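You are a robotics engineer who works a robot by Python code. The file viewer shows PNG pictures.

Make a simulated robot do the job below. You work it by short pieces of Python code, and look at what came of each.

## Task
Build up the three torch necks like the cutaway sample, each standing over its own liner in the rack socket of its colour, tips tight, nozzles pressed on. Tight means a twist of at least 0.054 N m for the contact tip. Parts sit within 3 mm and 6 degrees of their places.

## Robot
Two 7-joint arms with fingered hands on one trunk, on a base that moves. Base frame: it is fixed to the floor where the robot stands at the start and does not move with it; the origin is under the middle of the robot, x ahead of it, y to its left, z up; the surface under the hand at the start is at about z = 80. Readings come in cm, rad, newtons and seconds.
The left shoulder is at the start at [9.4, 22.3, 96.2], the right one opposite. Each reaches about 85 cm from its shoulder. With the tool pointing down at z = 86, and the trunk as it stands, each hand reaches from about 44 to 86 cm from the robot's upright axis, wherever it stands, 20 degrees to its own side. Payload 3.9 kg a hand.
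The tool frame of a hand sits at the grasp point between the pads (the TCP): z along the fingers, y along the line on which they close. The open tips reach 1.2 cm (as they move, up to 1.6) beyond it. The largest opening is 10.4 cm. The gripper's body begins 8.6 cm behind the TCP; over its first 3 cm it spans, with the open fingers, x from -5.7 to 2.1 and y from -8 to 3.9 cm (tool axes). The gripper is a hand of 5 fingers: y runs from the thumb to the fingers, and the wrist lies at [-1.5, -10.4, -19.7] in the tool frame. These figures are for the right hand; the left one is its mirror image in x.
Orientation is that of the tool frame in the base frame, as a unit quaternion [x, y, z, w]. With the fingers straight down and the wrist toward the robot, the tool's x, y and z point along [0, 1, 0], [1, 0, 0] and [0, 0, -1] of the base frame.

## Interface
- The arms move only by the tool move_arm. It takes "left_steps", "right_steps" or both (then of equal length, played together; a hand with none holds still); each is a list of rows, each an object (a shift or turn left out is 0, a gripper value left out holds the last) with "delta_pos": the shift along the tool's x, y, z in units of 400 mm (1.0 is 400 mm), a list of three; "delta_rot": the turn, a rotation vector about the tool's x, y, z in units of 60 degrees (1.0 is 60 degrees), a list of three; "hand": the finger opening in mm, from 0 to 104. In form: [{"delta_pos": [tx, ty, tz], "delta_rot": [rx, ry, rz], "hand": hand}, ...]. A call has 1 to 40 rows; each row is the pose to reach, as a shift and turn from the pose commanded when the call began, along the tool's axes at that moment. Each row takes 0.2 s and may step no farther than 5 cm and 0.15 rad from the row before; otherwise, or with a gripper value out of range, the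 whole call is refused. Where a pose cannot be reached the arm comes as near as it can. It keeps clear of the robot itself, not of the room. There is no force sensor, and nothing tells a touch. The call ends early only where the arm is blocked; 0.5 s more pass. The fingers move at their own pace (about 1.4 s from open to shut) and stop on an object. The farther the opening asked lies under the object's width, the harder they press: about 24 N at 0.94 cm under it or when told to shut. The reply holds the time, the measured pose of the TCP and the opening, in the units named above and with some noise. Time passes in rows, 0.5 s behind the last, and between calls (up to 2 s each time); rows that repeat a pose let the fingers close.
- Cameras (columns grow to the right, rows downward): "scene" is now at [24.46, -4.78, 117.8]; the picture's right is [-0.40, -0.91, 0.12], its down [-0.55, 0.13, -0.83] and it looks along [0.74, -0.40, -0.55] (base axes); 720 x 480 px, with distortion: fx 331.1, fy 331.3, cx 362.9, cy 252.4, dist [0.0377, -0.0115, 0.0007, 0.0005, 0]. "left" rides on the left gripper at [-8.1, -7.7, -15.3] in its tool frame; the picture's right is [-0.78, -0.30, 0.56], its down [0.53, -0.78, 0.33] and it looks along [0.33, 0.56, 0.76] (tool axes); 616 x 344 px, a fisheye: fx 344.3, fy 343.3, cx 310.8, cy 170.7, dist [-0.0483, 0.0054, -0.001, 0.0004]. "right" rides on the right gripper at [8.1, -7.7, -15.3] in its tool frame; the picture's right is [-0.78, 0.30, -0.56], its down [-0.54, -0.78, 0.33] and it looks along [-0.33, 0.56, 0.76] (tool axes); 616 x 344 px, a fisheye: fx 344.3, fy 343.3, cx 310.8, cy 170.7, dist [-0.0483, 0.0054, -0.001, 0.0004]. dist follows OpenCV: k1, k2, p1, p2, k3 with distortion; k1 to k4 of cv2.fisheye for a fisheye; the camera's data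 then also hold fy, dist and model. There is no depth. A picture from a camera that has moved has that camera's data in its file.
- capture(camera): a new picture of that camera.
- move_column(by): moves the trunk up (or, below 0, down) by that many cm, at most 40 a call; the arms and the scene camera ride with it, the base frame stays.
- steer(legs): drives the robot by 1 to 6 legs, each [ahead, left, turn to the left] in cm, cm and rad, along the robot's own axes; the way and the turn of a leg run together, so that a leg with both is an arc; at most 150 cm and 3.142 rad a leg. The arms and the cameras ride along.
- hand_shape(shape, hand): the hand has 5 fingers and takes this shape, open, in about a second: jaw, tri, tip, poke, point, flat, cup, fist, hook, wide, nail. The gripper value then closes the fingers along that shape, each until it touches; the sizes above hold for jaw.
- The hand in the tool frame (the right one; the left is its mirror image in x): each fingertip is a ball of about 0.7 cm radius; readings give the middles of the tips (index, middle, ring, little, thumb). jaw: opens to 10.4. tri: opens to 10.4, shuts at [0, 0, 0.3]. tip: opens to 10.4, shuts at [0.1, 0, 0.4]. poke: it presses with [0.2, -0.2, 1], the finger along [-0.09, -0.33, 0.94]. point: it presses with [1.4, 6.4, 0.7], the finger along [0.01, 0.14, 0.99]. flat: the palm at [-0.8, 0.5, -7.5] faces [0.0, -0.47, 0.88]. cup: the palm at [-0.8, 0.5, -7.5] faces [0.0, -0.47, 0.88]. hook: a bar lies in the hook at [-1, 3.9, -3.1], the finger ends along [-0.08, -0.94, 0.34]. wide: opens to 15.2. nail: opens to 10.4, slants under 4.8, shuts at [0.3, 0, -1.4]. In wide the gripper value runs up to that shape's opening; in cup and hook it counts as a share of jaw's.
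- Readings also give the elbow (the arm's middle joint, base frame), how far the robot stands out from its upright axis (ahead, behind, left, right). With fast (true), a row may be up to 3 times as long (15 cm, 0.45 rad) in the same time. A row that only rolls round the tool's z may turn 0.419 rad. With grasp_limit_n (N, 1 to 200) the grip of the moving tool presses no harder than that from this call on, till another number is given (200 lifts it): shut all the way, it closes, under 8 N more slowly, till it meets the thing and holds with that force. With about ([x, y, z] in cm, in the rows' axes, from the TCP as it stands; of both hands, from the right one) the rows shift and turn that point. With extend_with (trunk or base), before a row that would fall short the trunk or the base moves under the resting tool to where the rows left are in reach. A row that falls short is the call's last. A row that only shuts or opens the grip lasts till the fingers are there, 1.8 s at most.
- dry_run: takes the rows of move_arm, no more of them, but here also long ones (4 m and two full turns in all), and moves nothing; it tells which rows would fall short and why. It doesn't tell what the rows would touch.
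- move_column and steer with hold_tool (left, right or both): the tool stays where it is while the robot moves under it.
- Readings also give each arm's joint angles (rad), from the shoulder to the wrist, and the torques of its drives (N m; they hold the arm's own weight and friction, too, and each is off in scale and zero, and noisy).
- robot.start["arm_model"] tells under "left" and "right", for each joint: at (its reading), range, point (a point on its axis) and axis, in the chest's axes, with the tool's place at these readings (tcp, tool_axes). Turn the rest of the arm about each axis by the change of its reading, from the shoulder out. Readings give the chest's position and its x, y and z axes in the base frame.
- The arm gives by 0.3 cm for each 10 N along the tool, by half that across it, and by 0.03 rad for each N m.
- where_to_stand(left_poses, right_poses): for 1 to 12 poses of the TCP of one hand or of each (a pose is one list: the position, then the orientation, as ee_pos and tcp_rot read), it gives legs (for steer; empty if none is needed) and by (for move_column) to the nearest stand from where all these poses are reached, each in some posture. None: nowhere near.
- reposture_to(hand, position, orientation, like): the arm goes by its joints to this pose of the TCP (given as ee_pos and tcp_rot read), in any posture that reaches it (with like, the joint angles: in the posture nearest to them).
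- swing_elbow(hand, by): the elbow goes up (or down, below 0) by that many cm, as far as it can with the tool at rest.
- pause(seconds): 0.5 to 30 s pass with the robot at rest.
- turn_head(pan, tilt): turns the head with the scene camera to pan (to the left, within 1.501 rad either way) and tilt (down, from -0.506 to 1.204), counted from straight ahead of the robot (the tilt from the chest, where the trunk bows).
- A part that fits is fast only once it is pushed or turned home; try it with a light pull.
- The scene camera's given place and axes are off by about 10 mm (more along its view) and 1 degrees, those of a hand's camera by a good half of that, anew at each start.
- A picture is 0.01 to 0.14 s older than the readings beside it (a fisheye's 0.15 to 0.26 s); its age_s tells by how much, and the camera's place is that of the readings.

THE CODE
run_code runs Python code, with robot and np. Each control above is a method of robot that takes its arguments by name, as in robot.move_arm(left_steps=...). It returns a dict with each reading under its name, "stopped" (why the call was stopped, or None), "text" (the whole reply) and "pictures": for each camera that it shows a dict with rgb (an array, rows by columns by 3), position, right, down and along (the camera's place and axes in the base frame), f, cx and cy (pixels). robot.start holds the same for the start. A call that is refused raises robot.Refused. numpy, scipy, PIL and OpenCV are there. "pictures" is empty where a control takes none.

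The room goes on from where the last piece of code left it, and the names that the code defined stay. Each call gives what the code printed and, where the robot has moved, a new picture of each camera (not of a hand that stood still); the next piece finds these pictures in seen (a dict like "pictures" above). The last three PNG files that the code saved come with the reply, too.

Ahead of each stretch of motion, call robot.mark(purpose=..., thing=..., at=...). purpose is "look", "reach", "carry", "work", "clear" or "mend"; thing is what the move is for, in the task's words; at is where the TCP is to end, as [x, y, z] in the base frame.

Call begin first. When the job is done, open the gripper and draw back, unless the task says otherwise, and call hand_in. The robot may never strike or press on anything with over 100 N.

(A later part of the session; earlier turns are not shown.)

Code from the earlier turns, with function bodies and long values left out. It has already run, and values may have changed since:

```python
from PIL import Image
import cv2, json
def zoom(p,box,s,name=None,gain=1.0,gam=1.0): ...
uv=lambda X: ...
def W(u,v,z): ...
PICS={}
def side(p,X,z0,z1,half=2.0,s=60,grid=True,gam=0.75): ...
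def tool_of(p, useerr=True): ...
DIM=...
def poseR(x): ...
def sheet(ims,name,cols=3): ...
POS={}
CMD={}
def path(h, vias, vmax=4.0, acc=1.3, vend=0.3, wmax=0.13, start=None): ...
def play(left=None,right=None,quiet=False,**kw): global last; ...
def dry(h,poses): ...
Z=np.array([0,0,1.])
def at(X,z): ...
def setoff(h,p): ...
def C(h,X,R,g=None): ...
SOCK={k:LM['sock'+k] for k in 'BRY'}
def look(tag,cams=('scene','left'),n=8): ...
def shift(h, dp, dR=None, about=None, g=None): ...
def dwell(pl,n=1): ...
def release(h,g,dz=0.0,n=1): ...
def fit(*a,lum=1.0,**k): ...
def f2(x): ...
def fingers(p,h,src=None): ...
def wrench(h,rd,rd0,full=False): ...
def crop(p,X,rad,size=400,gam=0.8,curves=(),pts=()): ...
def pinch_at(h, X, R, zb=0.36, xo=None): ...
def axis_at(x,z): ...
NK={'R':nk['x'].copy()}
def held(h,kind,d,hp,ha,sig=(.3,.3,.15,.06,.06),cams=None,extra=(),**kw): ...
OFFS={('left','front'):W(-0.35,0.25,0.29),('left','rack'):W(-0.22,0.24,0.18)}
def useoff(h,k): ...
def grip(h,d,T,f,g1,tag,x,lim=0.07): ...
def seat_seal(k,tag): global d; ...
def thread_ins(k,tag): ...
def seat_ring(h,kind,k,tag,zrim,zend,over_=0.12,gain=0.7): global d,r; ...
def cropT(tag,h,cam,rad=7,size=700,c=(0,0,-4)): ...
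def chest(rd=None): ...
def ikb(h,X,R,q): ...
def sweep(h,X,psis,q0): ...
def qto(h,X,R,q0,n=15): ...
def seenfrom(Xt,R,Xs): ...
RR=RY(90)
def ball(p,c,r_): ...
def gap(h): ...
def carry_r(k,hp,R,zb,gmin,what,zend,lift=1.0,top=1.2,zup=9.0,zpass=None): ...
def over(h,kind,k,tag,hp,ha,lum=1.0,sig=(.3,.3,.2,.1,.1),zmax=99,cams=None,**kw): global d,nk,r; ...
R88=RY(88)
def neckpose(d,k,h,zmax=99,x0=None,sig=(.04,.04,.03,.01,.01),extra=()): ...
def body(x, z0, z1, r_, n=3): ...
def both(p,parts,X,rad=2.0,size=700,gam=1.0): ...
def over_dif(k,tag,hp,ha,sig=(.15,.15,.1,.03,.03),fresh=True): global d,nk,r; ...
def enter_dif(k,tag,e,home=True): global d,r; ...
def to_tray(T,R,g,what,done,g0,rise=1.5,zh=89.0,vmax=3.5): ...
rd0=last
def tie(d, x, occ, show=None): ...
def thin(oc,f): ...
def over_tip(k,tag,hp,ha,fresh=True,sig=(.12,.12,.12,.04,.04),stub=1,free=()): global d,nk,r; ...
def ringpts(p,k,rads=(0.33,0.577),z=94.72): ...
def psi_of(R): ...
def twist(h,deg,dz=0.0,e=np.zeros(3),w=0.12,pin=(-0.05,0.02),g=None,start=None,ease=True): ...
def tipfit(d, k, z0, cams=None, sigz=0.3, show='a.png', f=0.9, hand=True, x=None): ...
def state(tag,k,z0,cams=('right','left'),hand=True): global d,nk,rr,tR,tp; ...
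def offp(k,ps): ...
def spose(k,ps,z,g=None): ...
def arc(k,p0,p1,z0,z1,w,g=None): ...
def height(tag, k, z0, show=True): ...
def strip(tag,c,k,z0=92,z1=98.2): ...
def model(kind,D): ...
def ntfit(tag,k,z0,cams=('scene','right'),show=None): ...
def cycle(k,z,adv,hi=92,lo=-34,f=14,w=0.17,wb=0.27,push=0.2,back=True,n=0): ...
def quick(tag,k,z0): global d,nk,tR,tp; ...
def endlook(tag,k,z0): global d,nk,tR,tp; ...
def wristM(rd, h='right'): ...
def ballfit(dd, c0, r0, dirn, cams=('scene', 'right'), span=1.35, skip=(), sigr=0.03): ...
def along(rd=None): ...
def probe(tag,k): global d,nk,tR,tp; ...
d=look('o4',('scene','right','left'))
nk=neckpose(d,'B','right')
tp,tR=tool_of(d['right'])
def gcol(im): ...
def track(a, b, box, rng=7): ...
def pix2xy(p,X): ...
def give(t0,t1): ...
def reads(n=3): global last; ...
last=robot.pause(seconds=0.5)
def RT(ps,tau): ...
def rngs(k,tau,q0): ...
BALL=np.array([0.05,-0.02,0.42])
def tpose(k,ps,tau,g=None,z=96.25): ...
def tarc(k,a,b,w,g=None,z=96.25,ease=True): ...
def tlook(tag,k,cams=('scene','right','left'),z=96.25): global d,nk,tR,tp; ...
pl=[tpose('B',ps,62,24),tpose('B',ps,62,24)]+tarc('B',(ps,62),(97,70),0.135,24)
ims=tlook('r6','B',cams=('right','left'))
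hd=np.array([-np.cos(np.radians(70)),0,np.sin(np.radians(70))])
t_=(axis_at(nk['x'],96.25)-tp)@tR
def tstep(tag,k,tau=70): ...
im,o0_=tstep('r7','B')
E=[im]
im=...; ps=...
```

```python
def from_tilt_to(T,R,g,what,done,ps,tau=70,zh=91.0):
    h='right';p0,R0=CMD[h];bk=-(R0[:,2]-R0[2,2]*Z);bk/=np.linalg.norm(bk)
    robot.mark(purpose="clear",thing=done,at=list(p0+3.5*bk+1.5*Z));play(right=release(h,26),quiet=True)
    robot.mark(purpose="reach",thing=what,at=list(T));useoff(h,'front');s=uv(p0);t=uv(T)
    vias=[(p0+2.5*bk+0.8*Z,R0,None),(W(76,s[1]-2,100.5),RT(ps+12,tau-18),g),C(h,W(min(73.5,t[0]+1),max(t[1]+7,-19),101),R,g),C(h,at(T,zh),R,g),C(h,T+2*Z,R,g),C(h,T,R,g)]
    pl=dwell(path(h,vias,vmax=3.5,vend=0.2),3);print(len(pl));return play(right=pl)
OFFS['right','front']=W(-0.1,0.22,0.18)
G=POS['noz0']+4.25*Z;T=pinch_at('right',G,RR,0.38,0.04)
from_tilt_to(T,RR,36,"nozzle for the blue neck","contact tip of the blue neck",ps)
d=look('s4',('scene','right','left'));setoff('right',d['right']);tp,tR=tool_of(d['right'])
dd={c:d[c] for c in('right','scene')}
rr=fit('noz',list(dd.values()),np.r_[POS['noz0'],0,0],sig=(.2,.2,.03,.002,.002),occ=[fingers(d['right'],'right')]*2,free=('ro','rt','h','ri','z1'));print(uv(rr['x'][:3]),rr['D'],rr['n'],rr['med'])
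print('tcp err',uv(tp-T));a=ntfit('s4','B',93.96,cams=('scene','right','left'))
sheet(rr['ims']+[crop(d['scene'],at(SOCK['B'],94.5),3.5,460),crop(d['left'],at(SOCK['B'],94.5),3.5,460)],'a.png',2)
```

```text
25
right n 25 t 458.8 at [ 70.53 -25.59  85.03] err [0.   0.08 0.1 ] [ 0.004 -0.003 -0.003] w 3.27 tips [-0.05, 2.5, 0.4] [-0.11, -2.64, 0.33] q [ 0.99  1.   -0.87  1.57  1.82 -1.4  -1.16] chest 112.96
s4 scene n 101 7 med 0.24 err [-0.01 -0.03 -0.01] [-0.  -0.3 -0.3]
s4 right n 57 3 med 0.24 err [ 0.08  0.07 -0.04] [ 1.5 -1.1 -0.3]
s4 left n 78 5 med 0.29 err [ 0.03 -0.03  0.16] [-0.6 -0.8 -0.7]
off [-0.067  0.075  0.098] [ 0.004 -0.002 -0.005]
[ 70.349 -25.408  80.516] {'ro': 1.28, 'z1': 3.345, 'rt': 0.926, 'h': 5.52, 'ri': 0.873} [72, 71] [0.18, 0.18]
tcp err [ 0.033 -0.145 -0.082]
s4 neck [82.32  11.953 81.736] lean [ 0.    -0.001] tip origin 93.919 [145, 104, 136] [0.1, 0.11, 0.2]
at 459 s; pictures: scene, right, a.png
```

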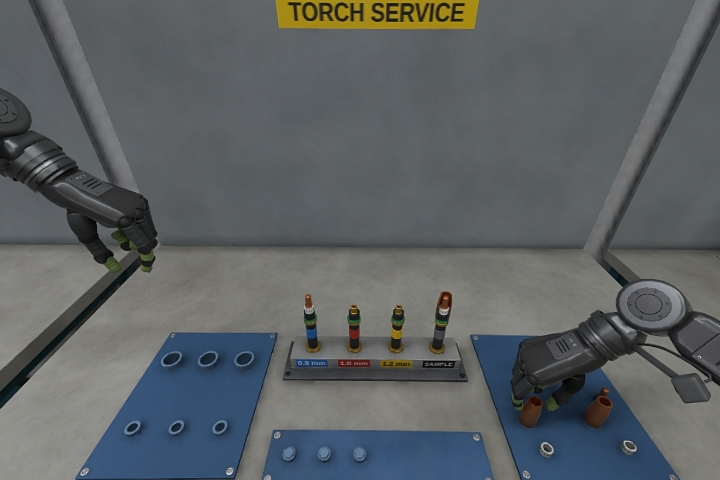

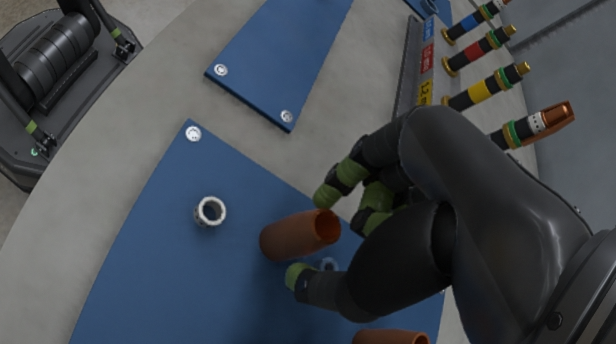

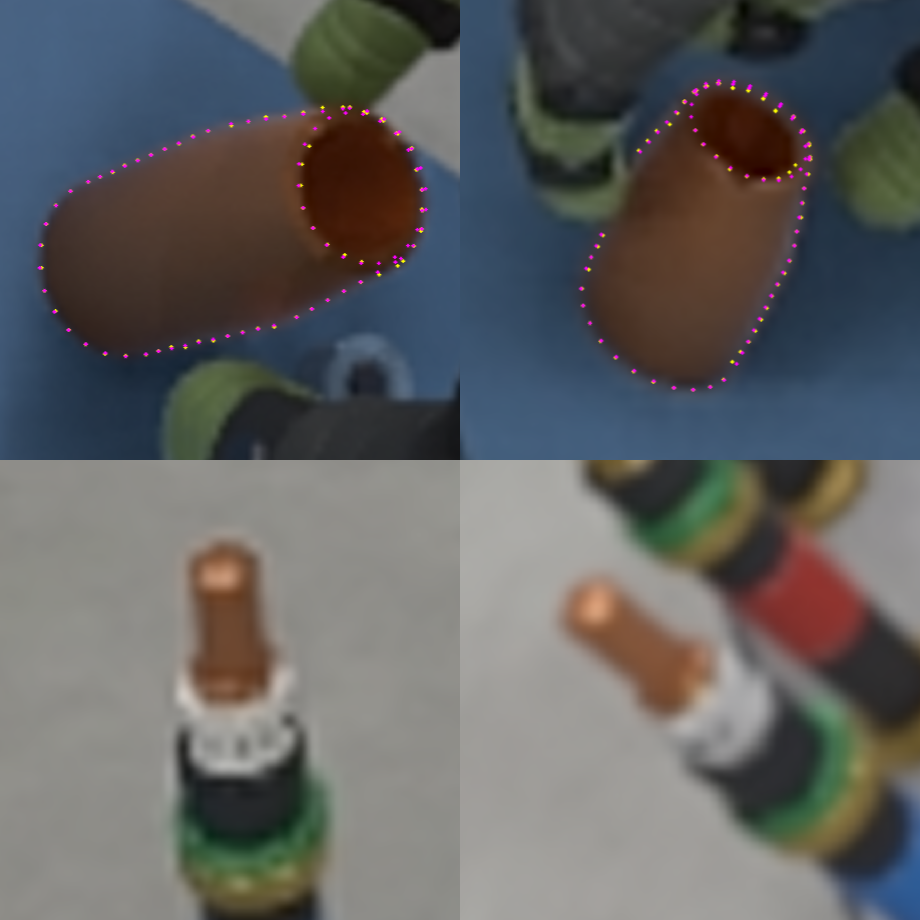

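```python
DIM['noz']=dict(ro=1.275,z1=3.3,rt=0.96,h=5.52,ri=0.8)
POS['noz0']=at(rr['x'],80.5);T=pinch_at('right',POS['noz0']+4.25*Z,RR,0.38,0.05)
d,hp,ha=grip('right',d,T,12,29,'s5',np.r_[POS['noz0'],0,0])
r=held('right','noz',d,hp,ha,sig=(.1,.1,.03,.05,.05),rngs=(3,2,1.5))
OFFS['right','rack']=W(-0.1,0.28,0.17);NK['B']=np.r_[W(82.32,11.955,81.73),0,0]
def over_noz(k,tag,hp,ha,sig=(.2,.2,.15,.05,.05),zmax=None,cams=('scene','right','left')):
    global d,r,nk
    d=look(tag,cams);r=held('right','noz',d,hp,ha,sig=sig,rngs=(4,3,2,1.5))
    a=poseR(r['x'])[:,2];bd=[(r['x'][:3]+0.9*a,r['x'][:3]+4.6*a,1.45)]
    nk=neckpose(d,k,'right',extra=bd,zmax=zmax or 99);r['off']=r['x'][:3]-axis_at(nk['x'],r['x'][2]);print('off',uv(r['off'])[:2],'F',wrench('right',last,rd0))
    sheet(r['ims']+nk['ims'],'a.png',len(d))
if carry_r('B',r['hp'],R88,97.7,2.5,"nozzle onto the blue neck",92.15,lift=1.0,top=1.1,zup=12):
    rd0=last;over_noz('B','s6',r['hp'],r['ha'])
```

```text
right n 2 t 460.5 at [ 70.33 -25.27  85.09] err [-0.14  0.21  0.06] [ 0.006 -0.001 -0.003] w 1.66 tips [0.09, 1.52, 0.33] [-0.05, -1.8, 0.25] q [ 1.    1.01 -0.9   1.57  1.83 -1.39 -1.16] chest 113.25
s5 scene n 103 6 med 0.24 err [ 0.02 -0.04  0.01] [ 0.4  0.2 -0.1]
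s5 right n 56 3 med 0.27 err [ 0.08  0.08 -0.11] [ 0.4 -0.4 -1.8]
in hand [ 0.112 -0.152  4.635] [-0.003  0.004 -1.   ] [0.09, 1.52, 0.33] [-0.05, -1.8, 0.25]
noz at [ 70.33  -25.382  80.491] lean [-0.01 -0.  ] in hand [ 0.131 -0.125  4.643] [ 0.007  0.004 -1.   ] n [53, 45] [0.13, 0.12] sd [0.008 0.007 0.012 0.002 0.002]
right n 2 t 461.4 at [ 70.4  -25.19  86.11] err [-0.06  0.3   0.08] [ 0.004 -0.003 -0.003] w 1.66 tips [0.09, 1.52, 0.33] [0.02, -1.76, 0.32] q [ 1.02  1.01 -0.9   1.58  1.84 -1.4  -1.14] chest 113.25
right n 24 t 466.9 at [ 82.52  12.23 102.26] err [-0.03  0.44  0.09] [ 0.002 -0.002  0.001] w 1.66 tips [0.09, 1.52, 0.33] [0.02, -1.76, 0.32] q [ 1.64 -0.06 -1.09  0.71  1.65 -1.42 -0.79] chest 113.27
s6 scene n 91 6 med 0.26 err [ 0.   -0.02  0.01] [-0.   0.2 -0.3]
s6 right n 55 6 med 0.29 err [ 0.02  0.13 -0.08] [-0.1 -0.8 -1.5]
s6 left n 79 5 med 0.29 err [-0.03 -0.01  0.12] [ 0.8  0.2 -1.4]
noz at [82.526 12.056 97.541] lean [-0.012  0.014] in hand [-0.03  -0.134  4.751] [ 0.013  0.014 -1.   ] n [64, 42, 38] [0.18, 0.19, 0.2] sd [0.008 0.007 0.01  0.002 0.002]
neck B [82.326 11.906 81.725] lean [0.    0.003] top [82.327 11.95 ] [108, 98, 102] [0.11, 0.32, 0.21]
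off [0.199 0.096] F [0. 0. 0.]
at 467 s; pictures: scene, right, a.png
```

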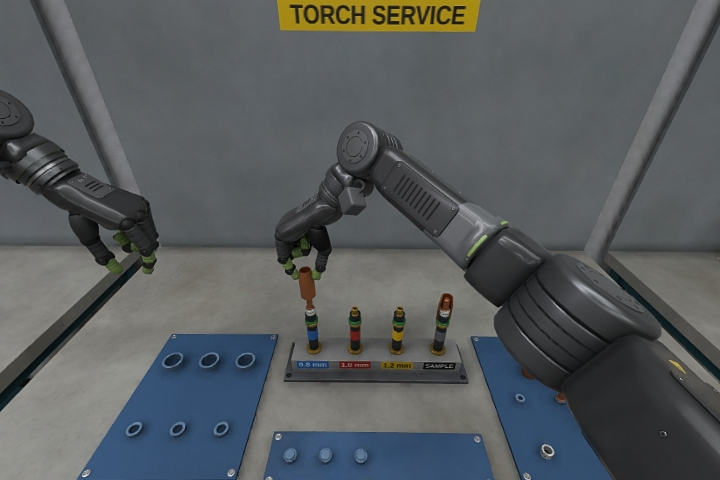

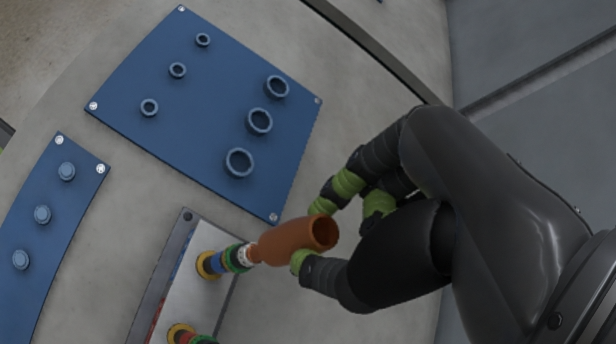

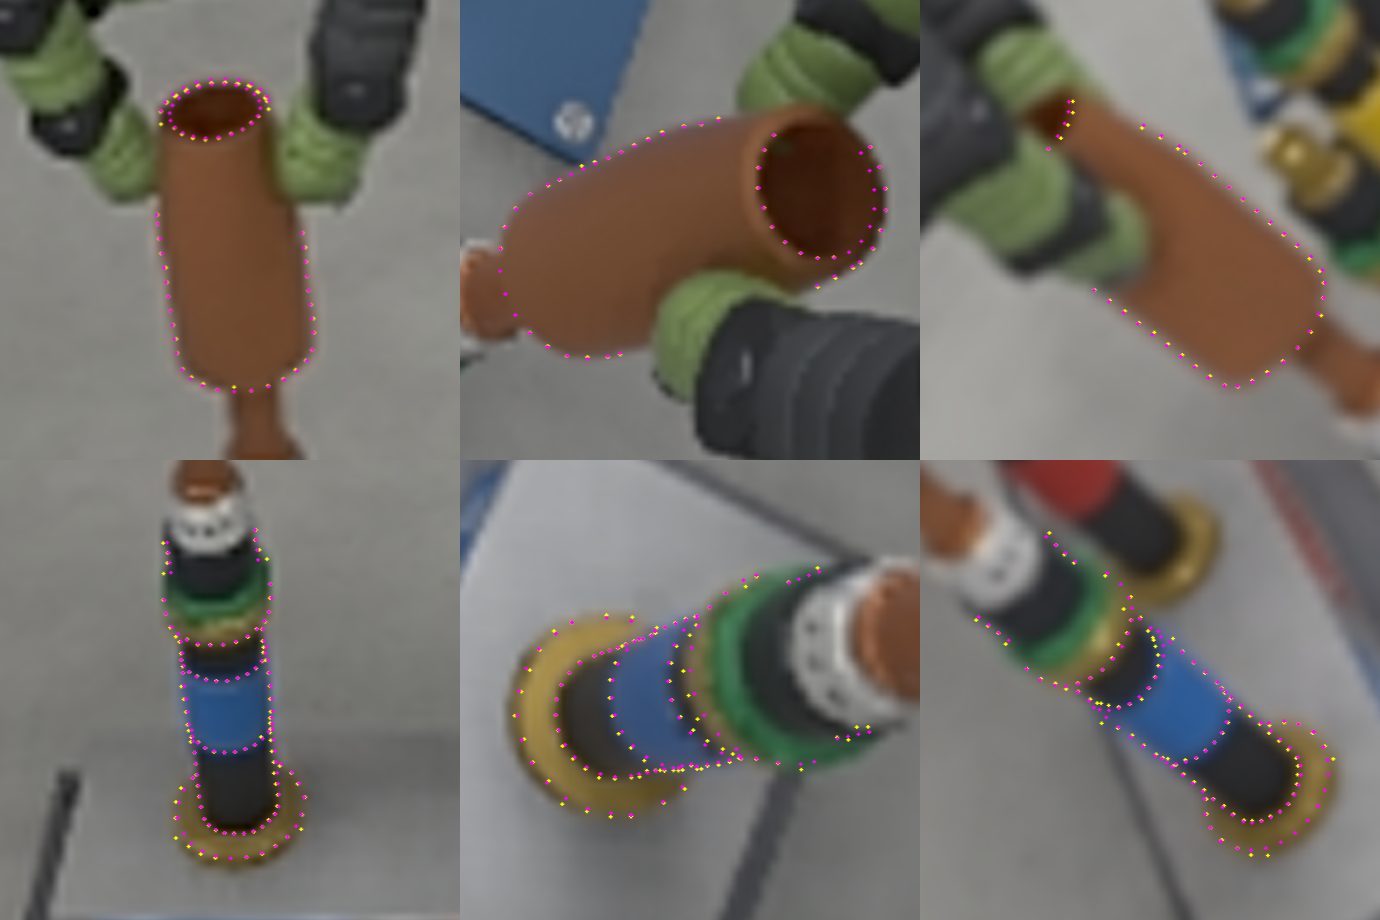

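```python
e=axis_at(NK['B'],95.15)-r['x'][:3]
play(right=dwell(path('right',[shift('right',at(e,0)*0.9-0.6*Z),shift('right',e)],vmax=0.7,vend=0.15,acc=0.6),3))
over_noz('B','s7',r['hp'],r['ha'])
```

```text
right n 8 t 468.6 at [82.23 12.04 99.86] err [-0.12  0.34  0.08] [ 0.002 -0.     0.001] w 1.66 tips [0.09, 1.52, 0.33] [0.02, -1.76, 0.32] q [ 1.65 -0.02 -1.26  0.76  1.79 -1.33 -0.79] chest 113.28
s7 scene n 93 6 med 0.25 err [ 0.   -0.03  0.01] [ 0.1  0.  -0.3]
s7 right n 54 5 med 0.25 err [-0.01  0.05 -0.05] [-0.1 -0.6 -1.9]
s7 left n 79 5 med 0.29 err [-0.02 -0.01  0.11] [ 0.8  0.1 -1.4]
noz at [82.319 11.822 95.227] lean [-0.009  0.019] in hand [-0.005 -0.139  4.741] [ 0.01   0.015 -1.   ] n [64, 47, 36] [0.25, 0.22, 0.4] sd [0.008 0.007 0.012 0.002 0.002]
neck B [82.307 11.924 81.722] lean [ 0. -0.] top [82.311 11.919] [106, 104, 103] [0.19, 0.26, 0.24]
off [ 0.008 -0.097] F [ 0.411 -0.623  1.088]
at 469 s; pictures: scene, right, a.png
```

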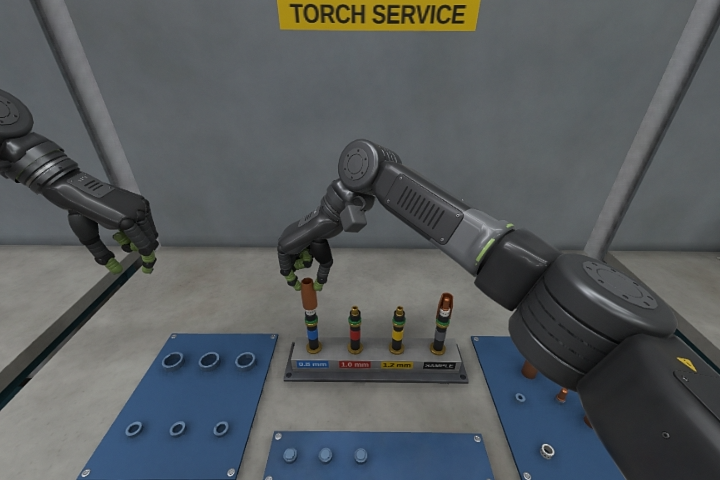

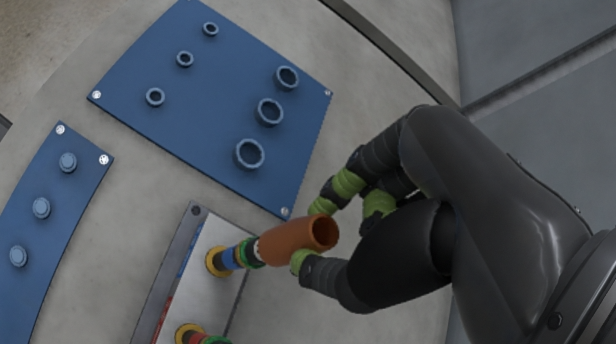

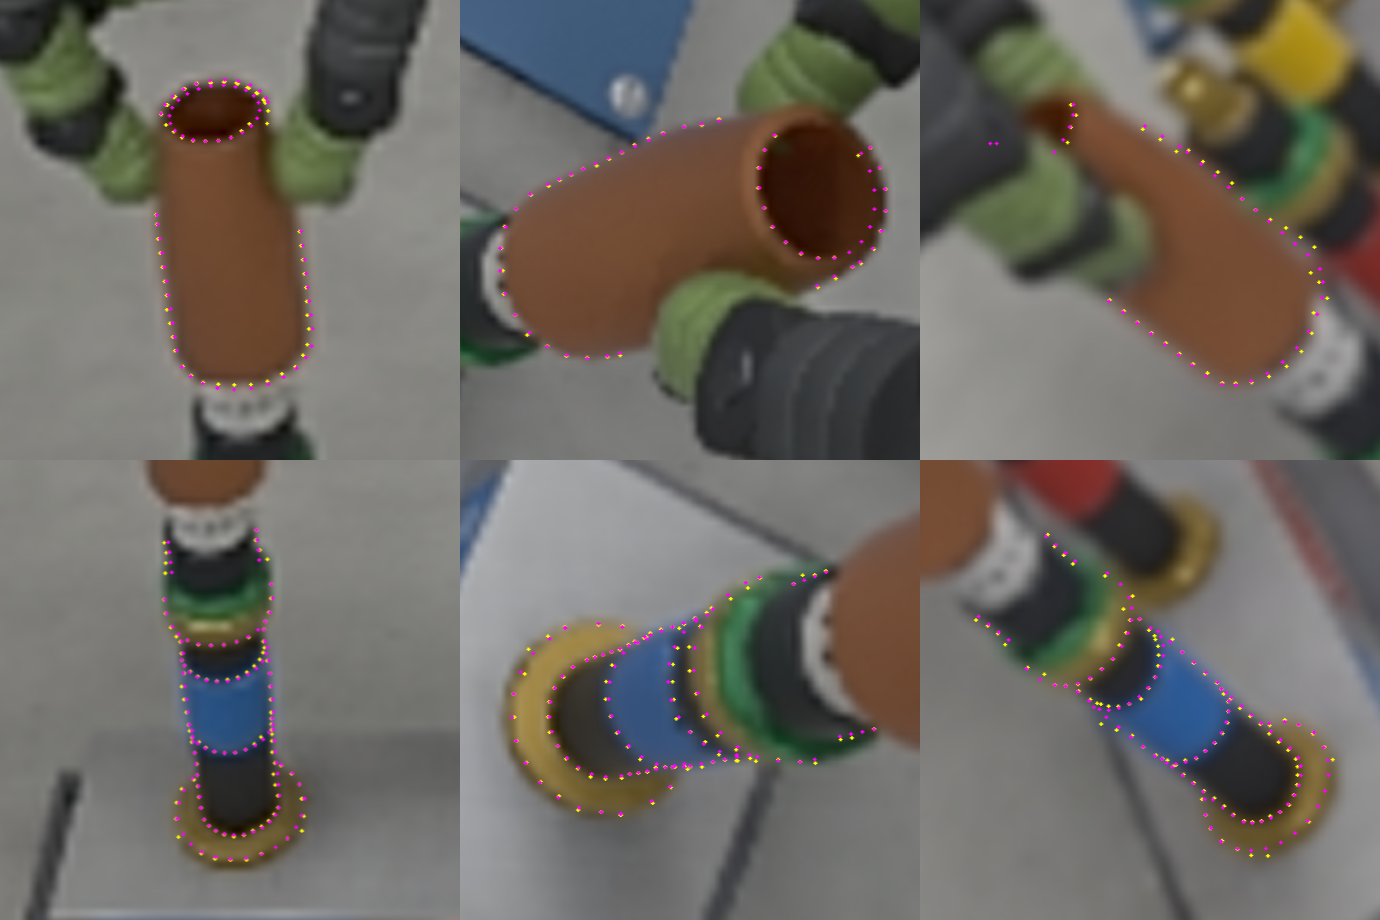

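```python
e=-r['off']*0.85;dz=r['x'][2]-93.8
play(right=dwell([shift('right',e-0.1*Z)]+path('right',[shift('right',e-dz*Z)],vmax=0.5,vend=0.15,acc=0.6,start=shift('right',e-0.1*Z)[:2]),3))
over_noz('B','s8',r['hp'],r['ha'])
```

```text
right n 8 t 470.3 at [82.27 12.   98.62] err [-0.07  0.23  0.26] [ 0.002 -0.     0.001] w 1.66 tips [0.09, 1.52, 0.33] [0.02, -1.76, 0.32] q [ 1.62 -0.01 -1.26  0.78  1.78 -1.31 -0.79] chest 113.28
s8 scene n 88 7 med 0.27 err [ 0.01 -0.02  0.01] [ 0.1  0.1 -0.5]
s8 right n 52 5 med 0.28 err [0.08 0.05 0.01] [-0.  -2.   1.4]
s8 left n 79 5 med 0.31 err [-0.03 -0.01  0.12] [ 0.7  0.2 -1.6]
noz at [82.218 11.846 93.836] lean [-0.01   0.018] in hand [-0.008 -0.138  4.745] [ 0.01   0.015 -1.   ] n [65, 48, 36] [0.3, 0.19, 0.1] sd [0.007 0.006 0.01  0.002 0.002]
neck B [82.31  11.919 81.721] lean [-0.002  0.   ] top [82.29  11.923] [105, 94, 96] [0.2, 0.29, 0.21]
off [-0.073 -0.077] F [ 0.7   -0.517  1.002]
at 470 s; pictures: scene, right, a.png
```

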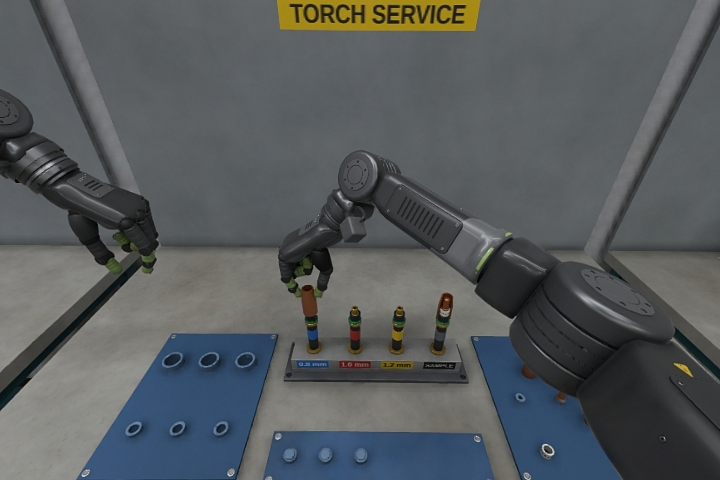

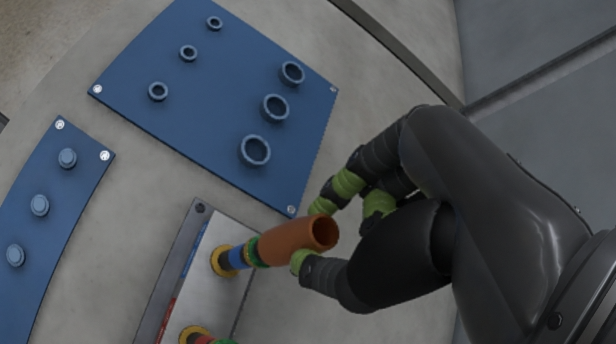

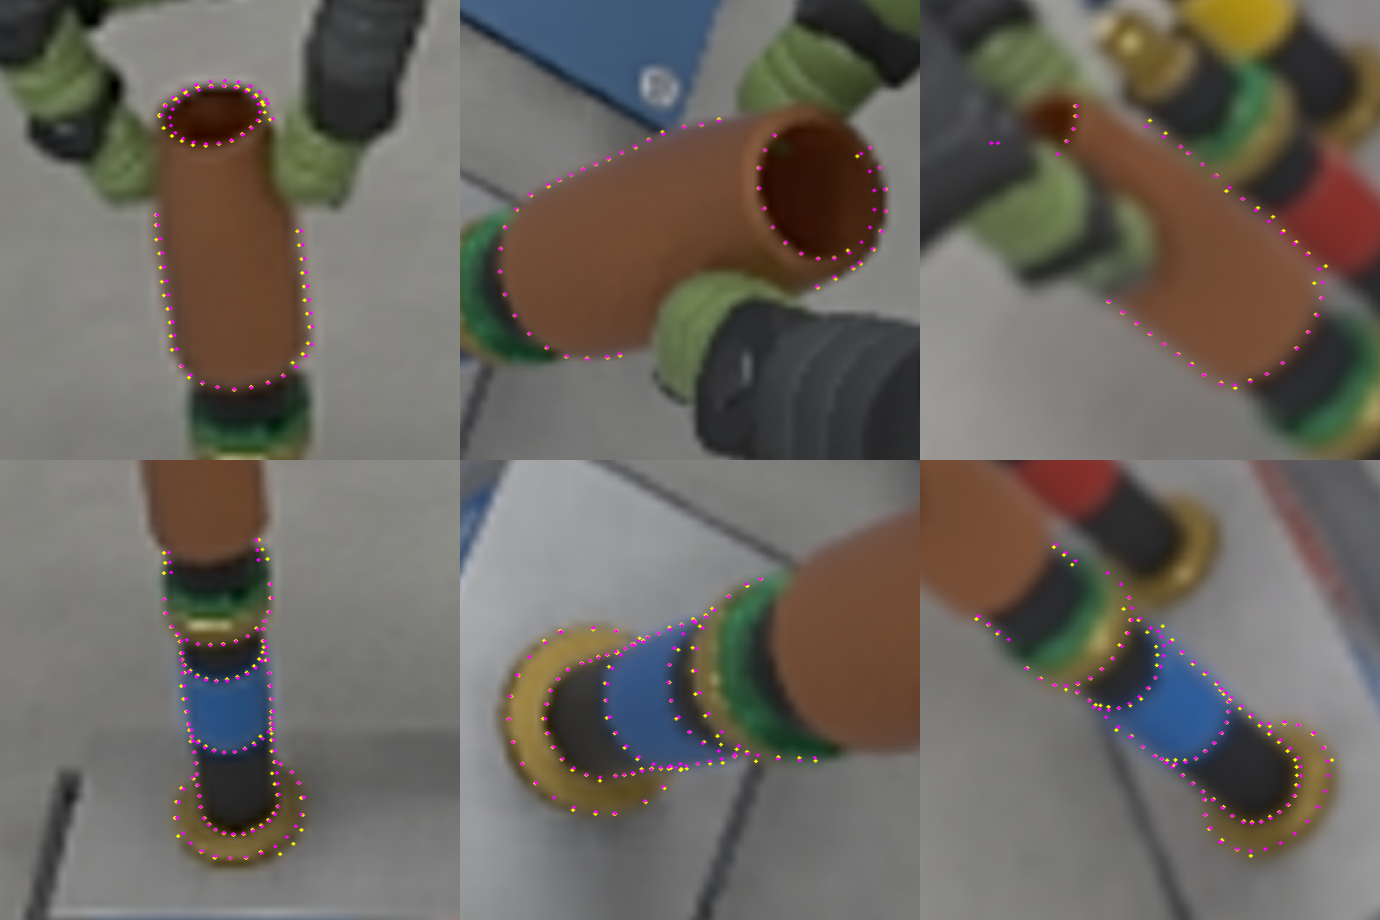

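```python
import inspect
hpN,haN=r['hp'].copy(),r['ha'].copy()
T=CMD['right'][0]-r['off']+(92.15-r['x'][2])*Z
robot.mark(purpose="work",thing="press the nozzle on the blue torch neck",at=list(T))
e=-r['off']
play(right=dwell([shift('right',e-0.12*Z),shift('right',e-0.4*Z),shift('right',e-0.75*Z)],3))
over_noz('B','s9',hpN,haN)
```

```text
right n 6 t 471.6 at [82.27 12.1  97.86] err [-0.14  0.25  0.25] [ 0.002 -0.     0.001] w 1.68 tips [0.09, 1.52, 0.33] [0.02, -1.76, 0.32] q [ 1.61 -0.02 -1.26  0.76  1.78 -1.3  -0.8 ] chest 113.28
s9 scene n 90 7 med 0.26 err [ 0.01 -0.02  0.01] [-0.   0.2 -0.5]
s9 right n 52 5 med 0.29 err [-0.1   0.05  0.03] [ 0.1 -0.5 -1.3]
s9 left n 79 5 med 0.30 err [-0.02 -0.02  0.13] [ 0.7  0.  -1.6]
noz at [82.333 11.991 93.193] lean [0.002 0.025] in hand [ 0.016 -0.157  4.737] [-0.     0.022 -1.   ] n [65, 47, 36] [0.28, 0.24, 0.36] sd [0.009 0.007 0.011 0.002 0.002]
neck B [82.33  11.922 81.71 ] lean [-0.002 -0.002] top [82.309 11.894] [103, 96, 95] [0.2, 0.29, 0.3]
off [0.021 0.094] F [ 0.319 -0.086 -2.154]
at 472 s; pictures: scene, right, a.png
```

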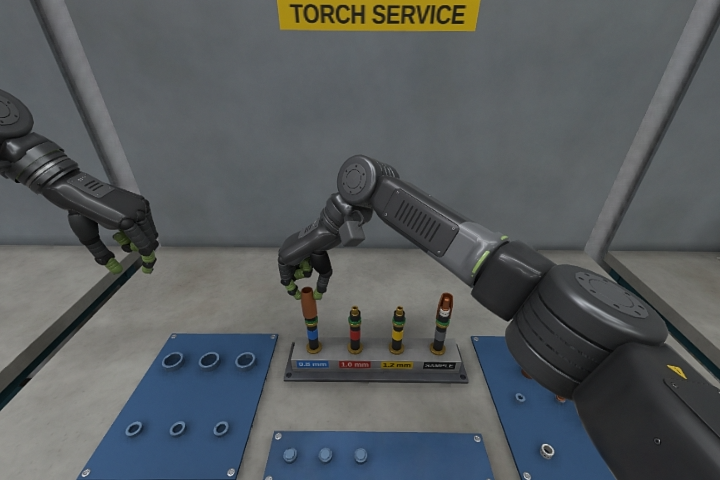

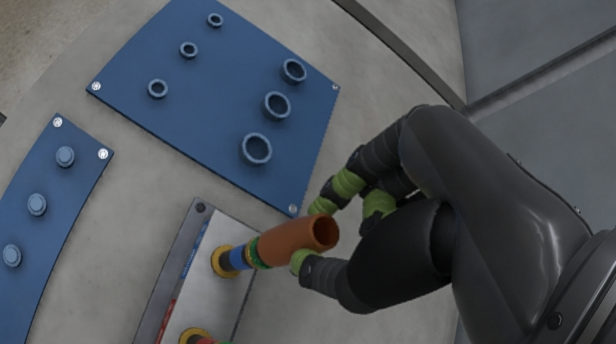

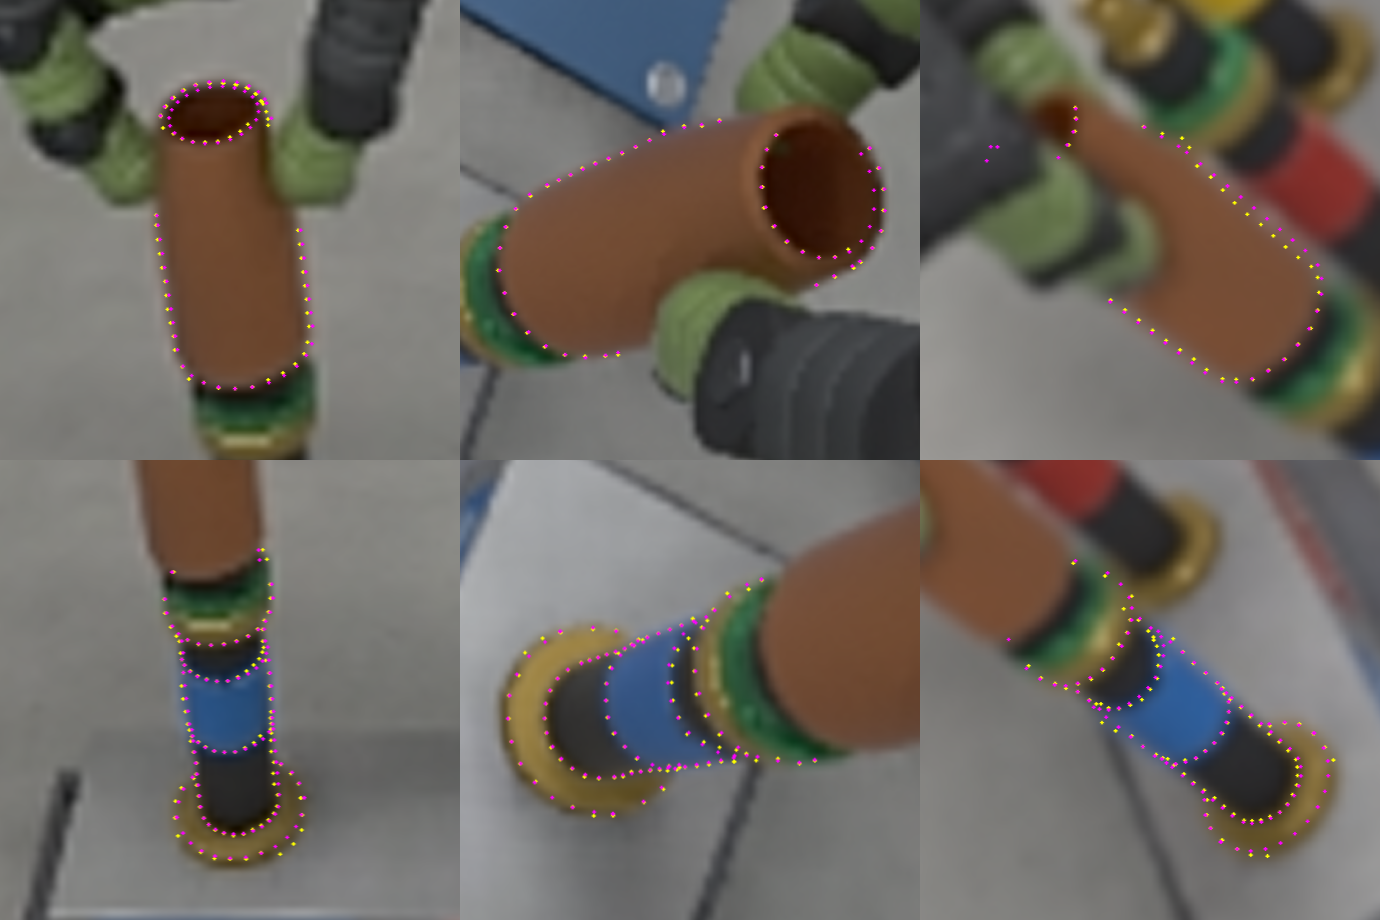

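```python
print(DIM)
p=PICS['s9']['scene']
ims=[side(p,at(SOCK[k],95),90.5,99.5,half=2.0,s=85) for k in 'BRYS']
sheet(ims,'a.png',4) if False else Image.fromarray(np.hstack(ims)).save('a.png')
```

```text
{'neck': {'rf': 1.49, 'zf0': 2.83, 'zf1': 3.03, 'rb': 0.917, 'rband': 0.96, 'zb0': 5.82, 'zb1': 8.1, 'rc': 1.173, 'zc0': 9.405, 'zc1': 10.03, 'r3': 0.8, 'z3': 10.4, 'r2': 0.675, 'z2': 11.75, 'r1': 0.577, 'z1': 12.98, 'rh': 0.3}, 'liner': {'rf': 0.62, 'zf': 0.942, 'r': 0.229, 'L': 8.36, 'free': 1, 'zj': 0.972}, 'seal': {'ro': 1.2, 'ri': 0.82, 'h': 0.4}, 'ins': {'ro': 0.955, 'ri': 0.73, 'h': 1.36}, 'dif': {'ro': 0.81, 'ri': 0.605, 'h': 1.156, 'rl': 0.869, 'zl': 1.03, 'inner': 1}, 'tip': {'rs': 0.22, 'zs': 1.07, 'rf': 0.69, 'zf': 1.22, 'r': 0.493, 'h': 3.13, 'rt': 0.3, 'ht': 3.3, 'zb': 0.12, 'stub': 0}, 'noz': {'ro': 1.275, 'z1': 3.3, 'rt': 0.96, 'h': 5.52, 'ri': 0.8}, 'top': {'zd': -1.14, 'zt': 0.0, 'ro': 0.81, 'rl': 0.87, 'ri': 0.57, 'rh': 0.33}}
at 472 s; pictures: a.png
```

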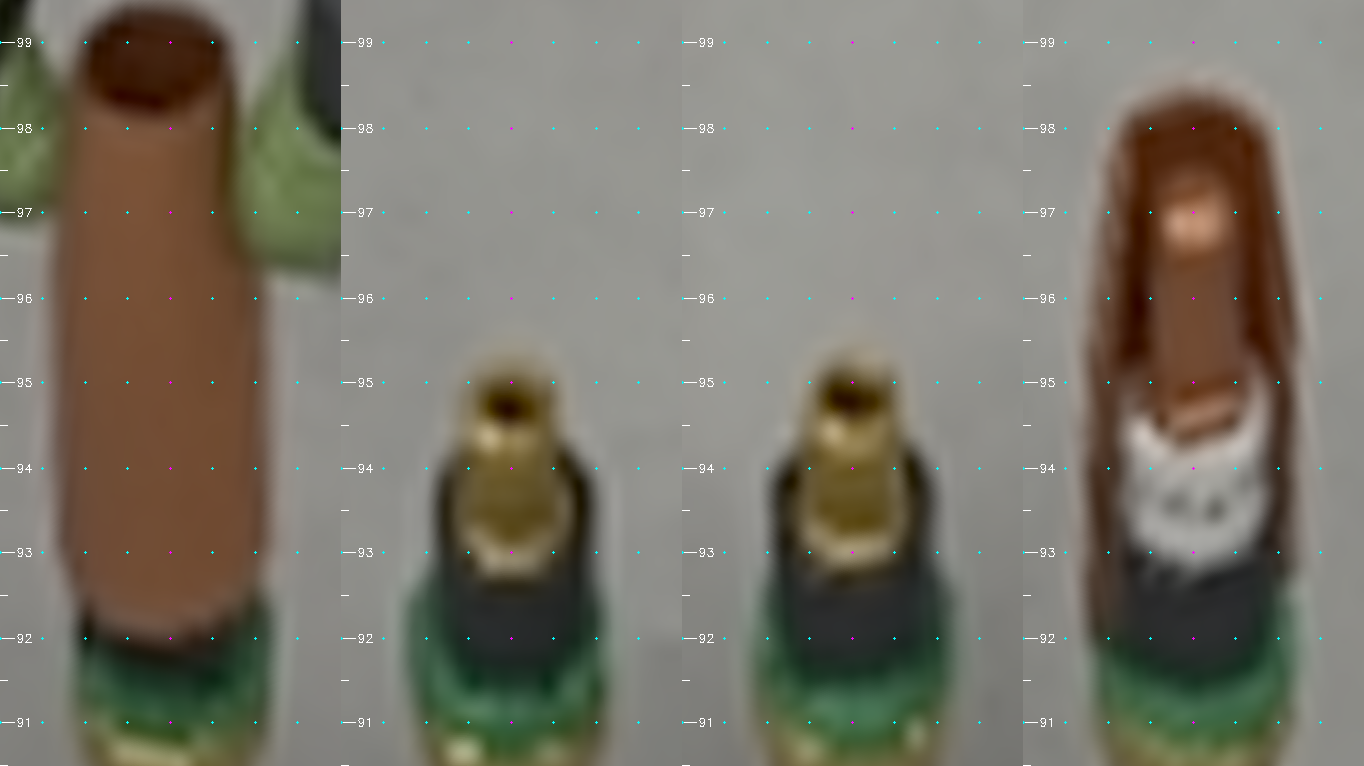

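```python
e=W(-0.01,-0.05,0)
play(right=dwell([shift('right',e-0.2*Z,g=0),shift('right',e-0.4*Z),shift('right',e-0.6*Z)],3),grasp_limit_n=18)
over_noz('B','s10',hpN,haN)
```

```text
right n 6 t 472.9 at [82.32 12.13 97.47] err [-0.09  0.33  0.46] [ 0.002 -0.     0.001] w 1.68 tips [0.14, 1.36, 0.4] [0.01, -1.83, 0.29] q [ 1.61 -0.02 -1.26  0.77  1.77 -1.3  -0.8 ] chest 113.3
s10 scene n 92 7 med 0.27 err [-0.   -0.02  0.01] [ 0.   0.  -0.6]
s10 right n 50 5 med 0.30 err [0.03 0.03 0.03] [ 0.5 -1.8 -0.4]
s10 left n 79 5 med 0.29 err [-0.02 -0.01  0.12] [ 0.8  0.3 -1.7]
noz at [82.301 11.975 92.796] lean [-0.01   0.003] in hand [ 0.012 -0.151  4.654] [ 0.009 -0.    -1.   ] n [64, 46, 39] [0.3, 0.17, 0.31] sd [0.008 0.006 0.011 0.002 0.002]
neck B [82.326 11.92  81.719] lean [-0.003 -0.001] top [82.281 11.908] [101, 96, 91] [0.19, 0.36, 0.24]
off [0.013 0.065] F [ 0.325  0.105 -5.224]
at 473 s; pictures: scene, right, a.png
```

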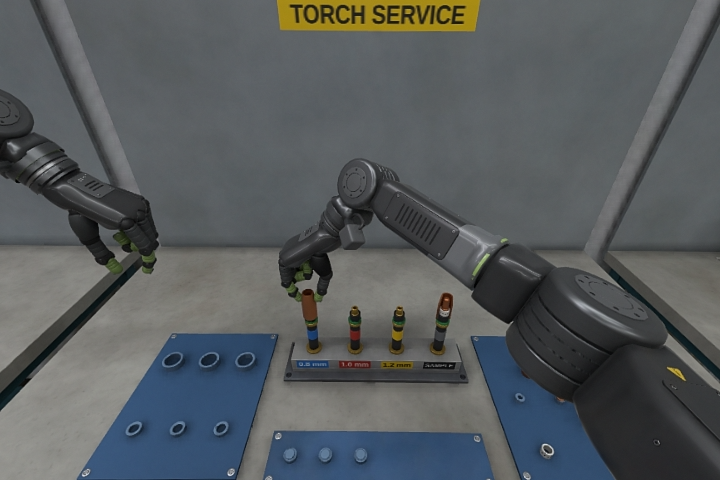

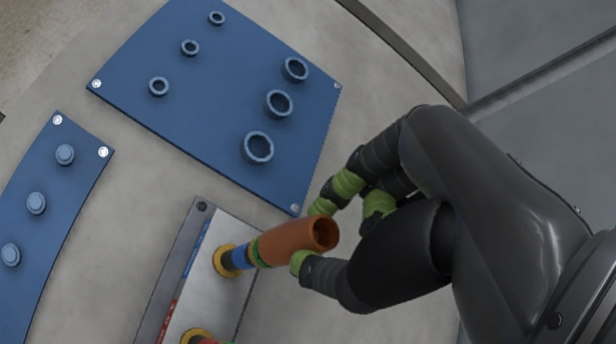

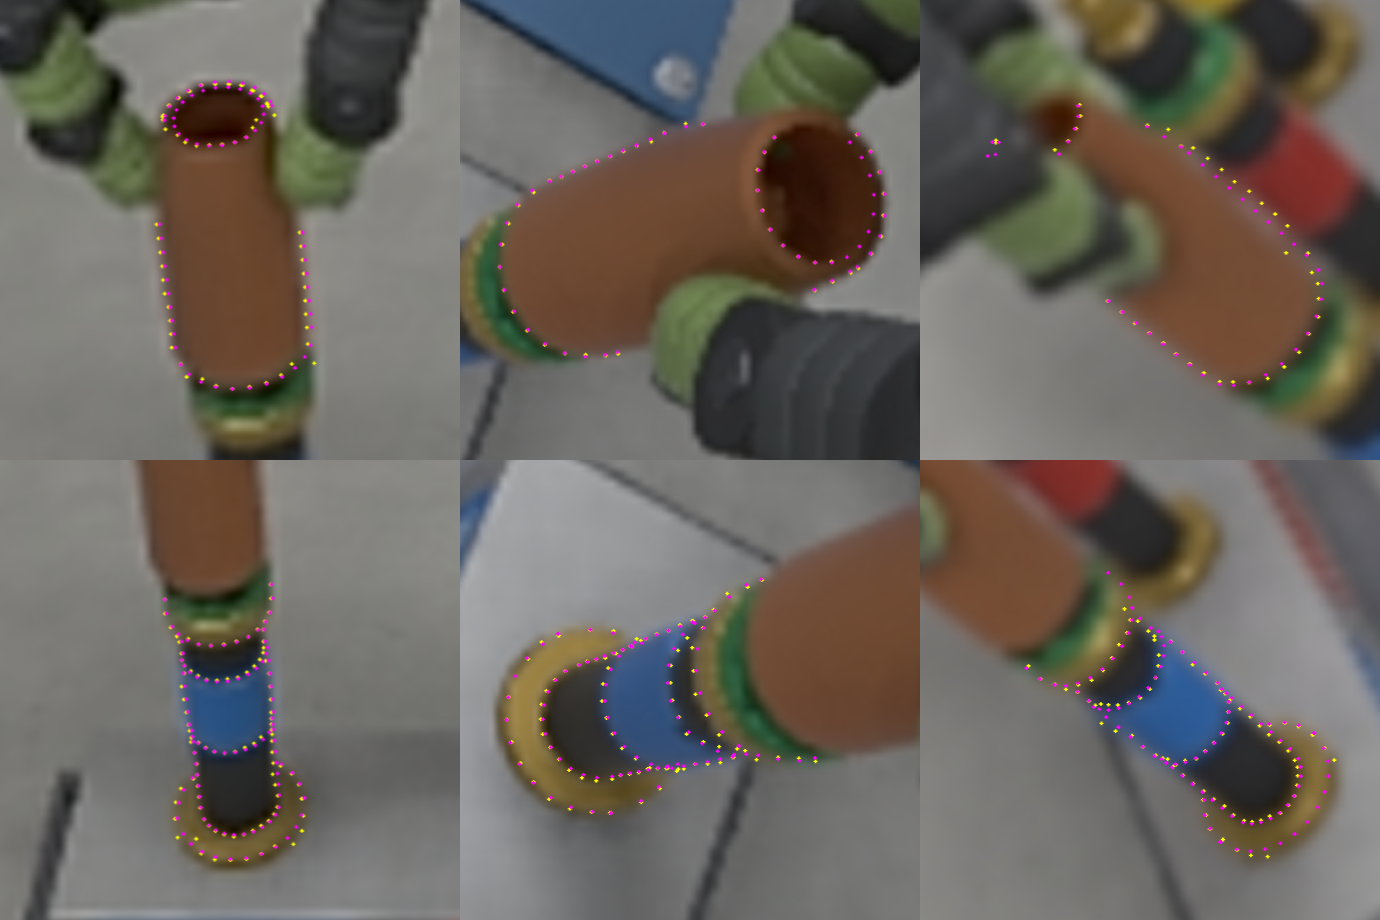

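```python
play(right=dwell([shift('right',-q*Z) for q in (0.2,0.45,0.7,0.9)],3))
over_noz('B','s11',r['hp'],r['ha'])
```

```text
right n 7 t 474.4 at [82.25 12.06 96.83] err [-0.16  0.25  0.72] [ 0.005 -0.004 -0.002] w 1.72 tips [0.14, 1.36, 0.4] [-0.04, -1.84, 0.36] q [ 1.59 -0.   -1.26  0.78  1.76 -1.28 -0.8 ] chest 113.3
s11 scene n 88 7 med 0.27 err [-0.01 -0.02  0.  ] [-0.  -0.  -0.6]
s11 right n 51 5 med 0.28 err [ 0.06 -0.   -0.06] [-0.  -0.6 -0.3]
s11 left n 79 5 med 0.29 err [-0.02 -0.03  0.09] [ 1.   0.3 -1.7]
noz at [82.293 11.993 92.311] lean [-0.033 -0.021] in hand [-0.052 -0.082  4.512] [ 0.028 -0.022 -0.999] n [65, 47, 41] [0.29, 0.2, 0.32] sd [0.008 0.006 0.011 0.002 0.002]
neck B [82.312 11.929 81.723] lean [-0.003 -0.001] top [82.276 11.922] [100, 95, 94] [0.19, 0.29, 0.3]
off [0.011 0.07 ] F [-0.396 -0.942 -9.352]
at 474 s; pictures: scene, right, a.png
```

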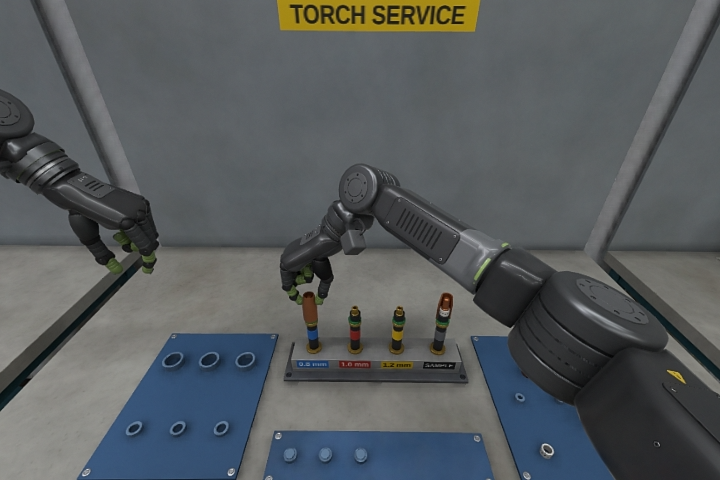

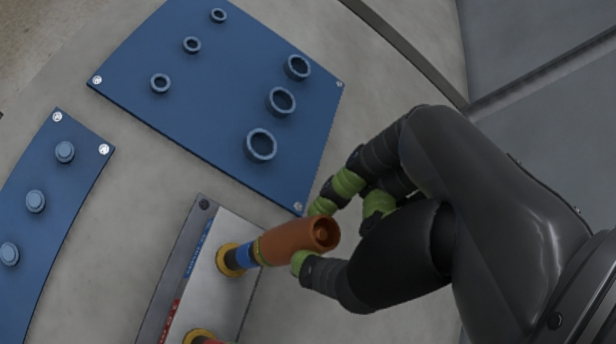

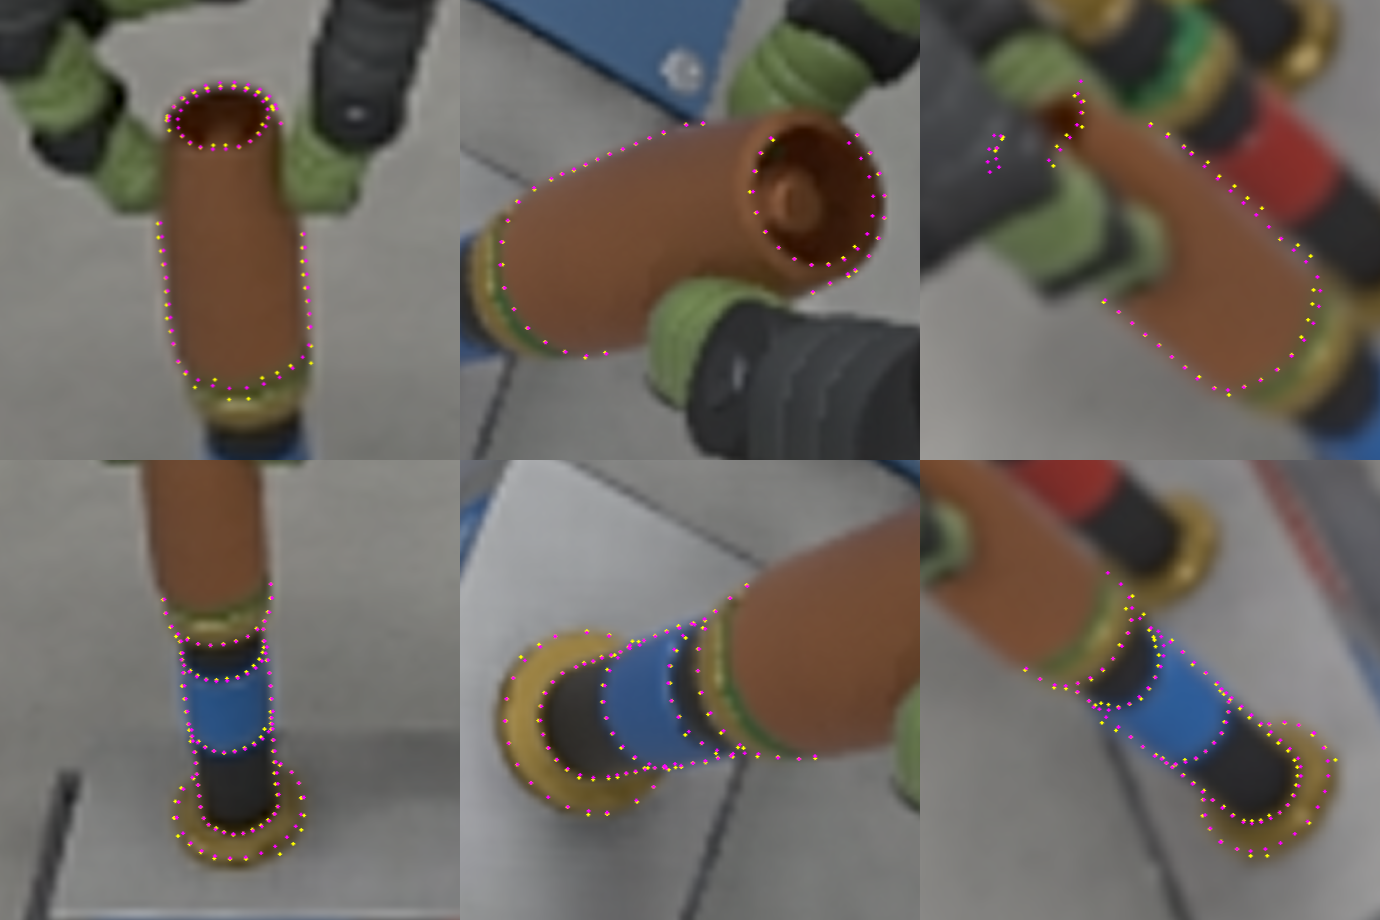

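```python
e=W(0.12,0.07,0)
play(right=dwell([shift('right',0.7*e-0.2*Z),shift('right',e-0.4*Z),shift('right',e-0.6*Z)],3))
over_noz('B','s12',r['hp'],r['ha'])
```

```text
right n 6 t 475.7 at [82.32 12.12 96.59] err [-0.2   0.25  1.08] [ 0.006 -0.002  0.001] w 1.73 tips [0.46, 1.39, 0.43] [0.02, -1.64, 0.3] q [ 1.59 -0.02 -1.26  0.76  1.76 -1.28 -0.82] chest 113.3
s12 scene n 89 6 med 0.27 err [-0.01 -0.03  0.01] [-0.   0.1 -0.4]
s12 right n 47 4 med 0.30 err [0.   0.   0.04] [-1.4 -1.1  0.3]
s12 left n 78 5 med 0.29 err [ 0.01 -0.04  0.01] [ 1.3 -0.3 -0.6]
noz at [82.349 12.054 92.219] lean [-0.01  -0.004] in hand [ 0.015 -0.114  4.306] [ 0.008 -0.001 -1.   ] n [62, 45, 34] [0.41, 0.13, 0.54] sd [0.009 0.007 0.013 0.002 0.002]
neck B [82.346 11.976 81.707] lean [-0.003 -0.001] top [82.311 11.968] [98, 96, 92] [0.2, 0.29, 0.2]
off [0.031 0.084] F [  1.011   0.504 -15.935]
at 476 s; pictures: scene, a.png
```

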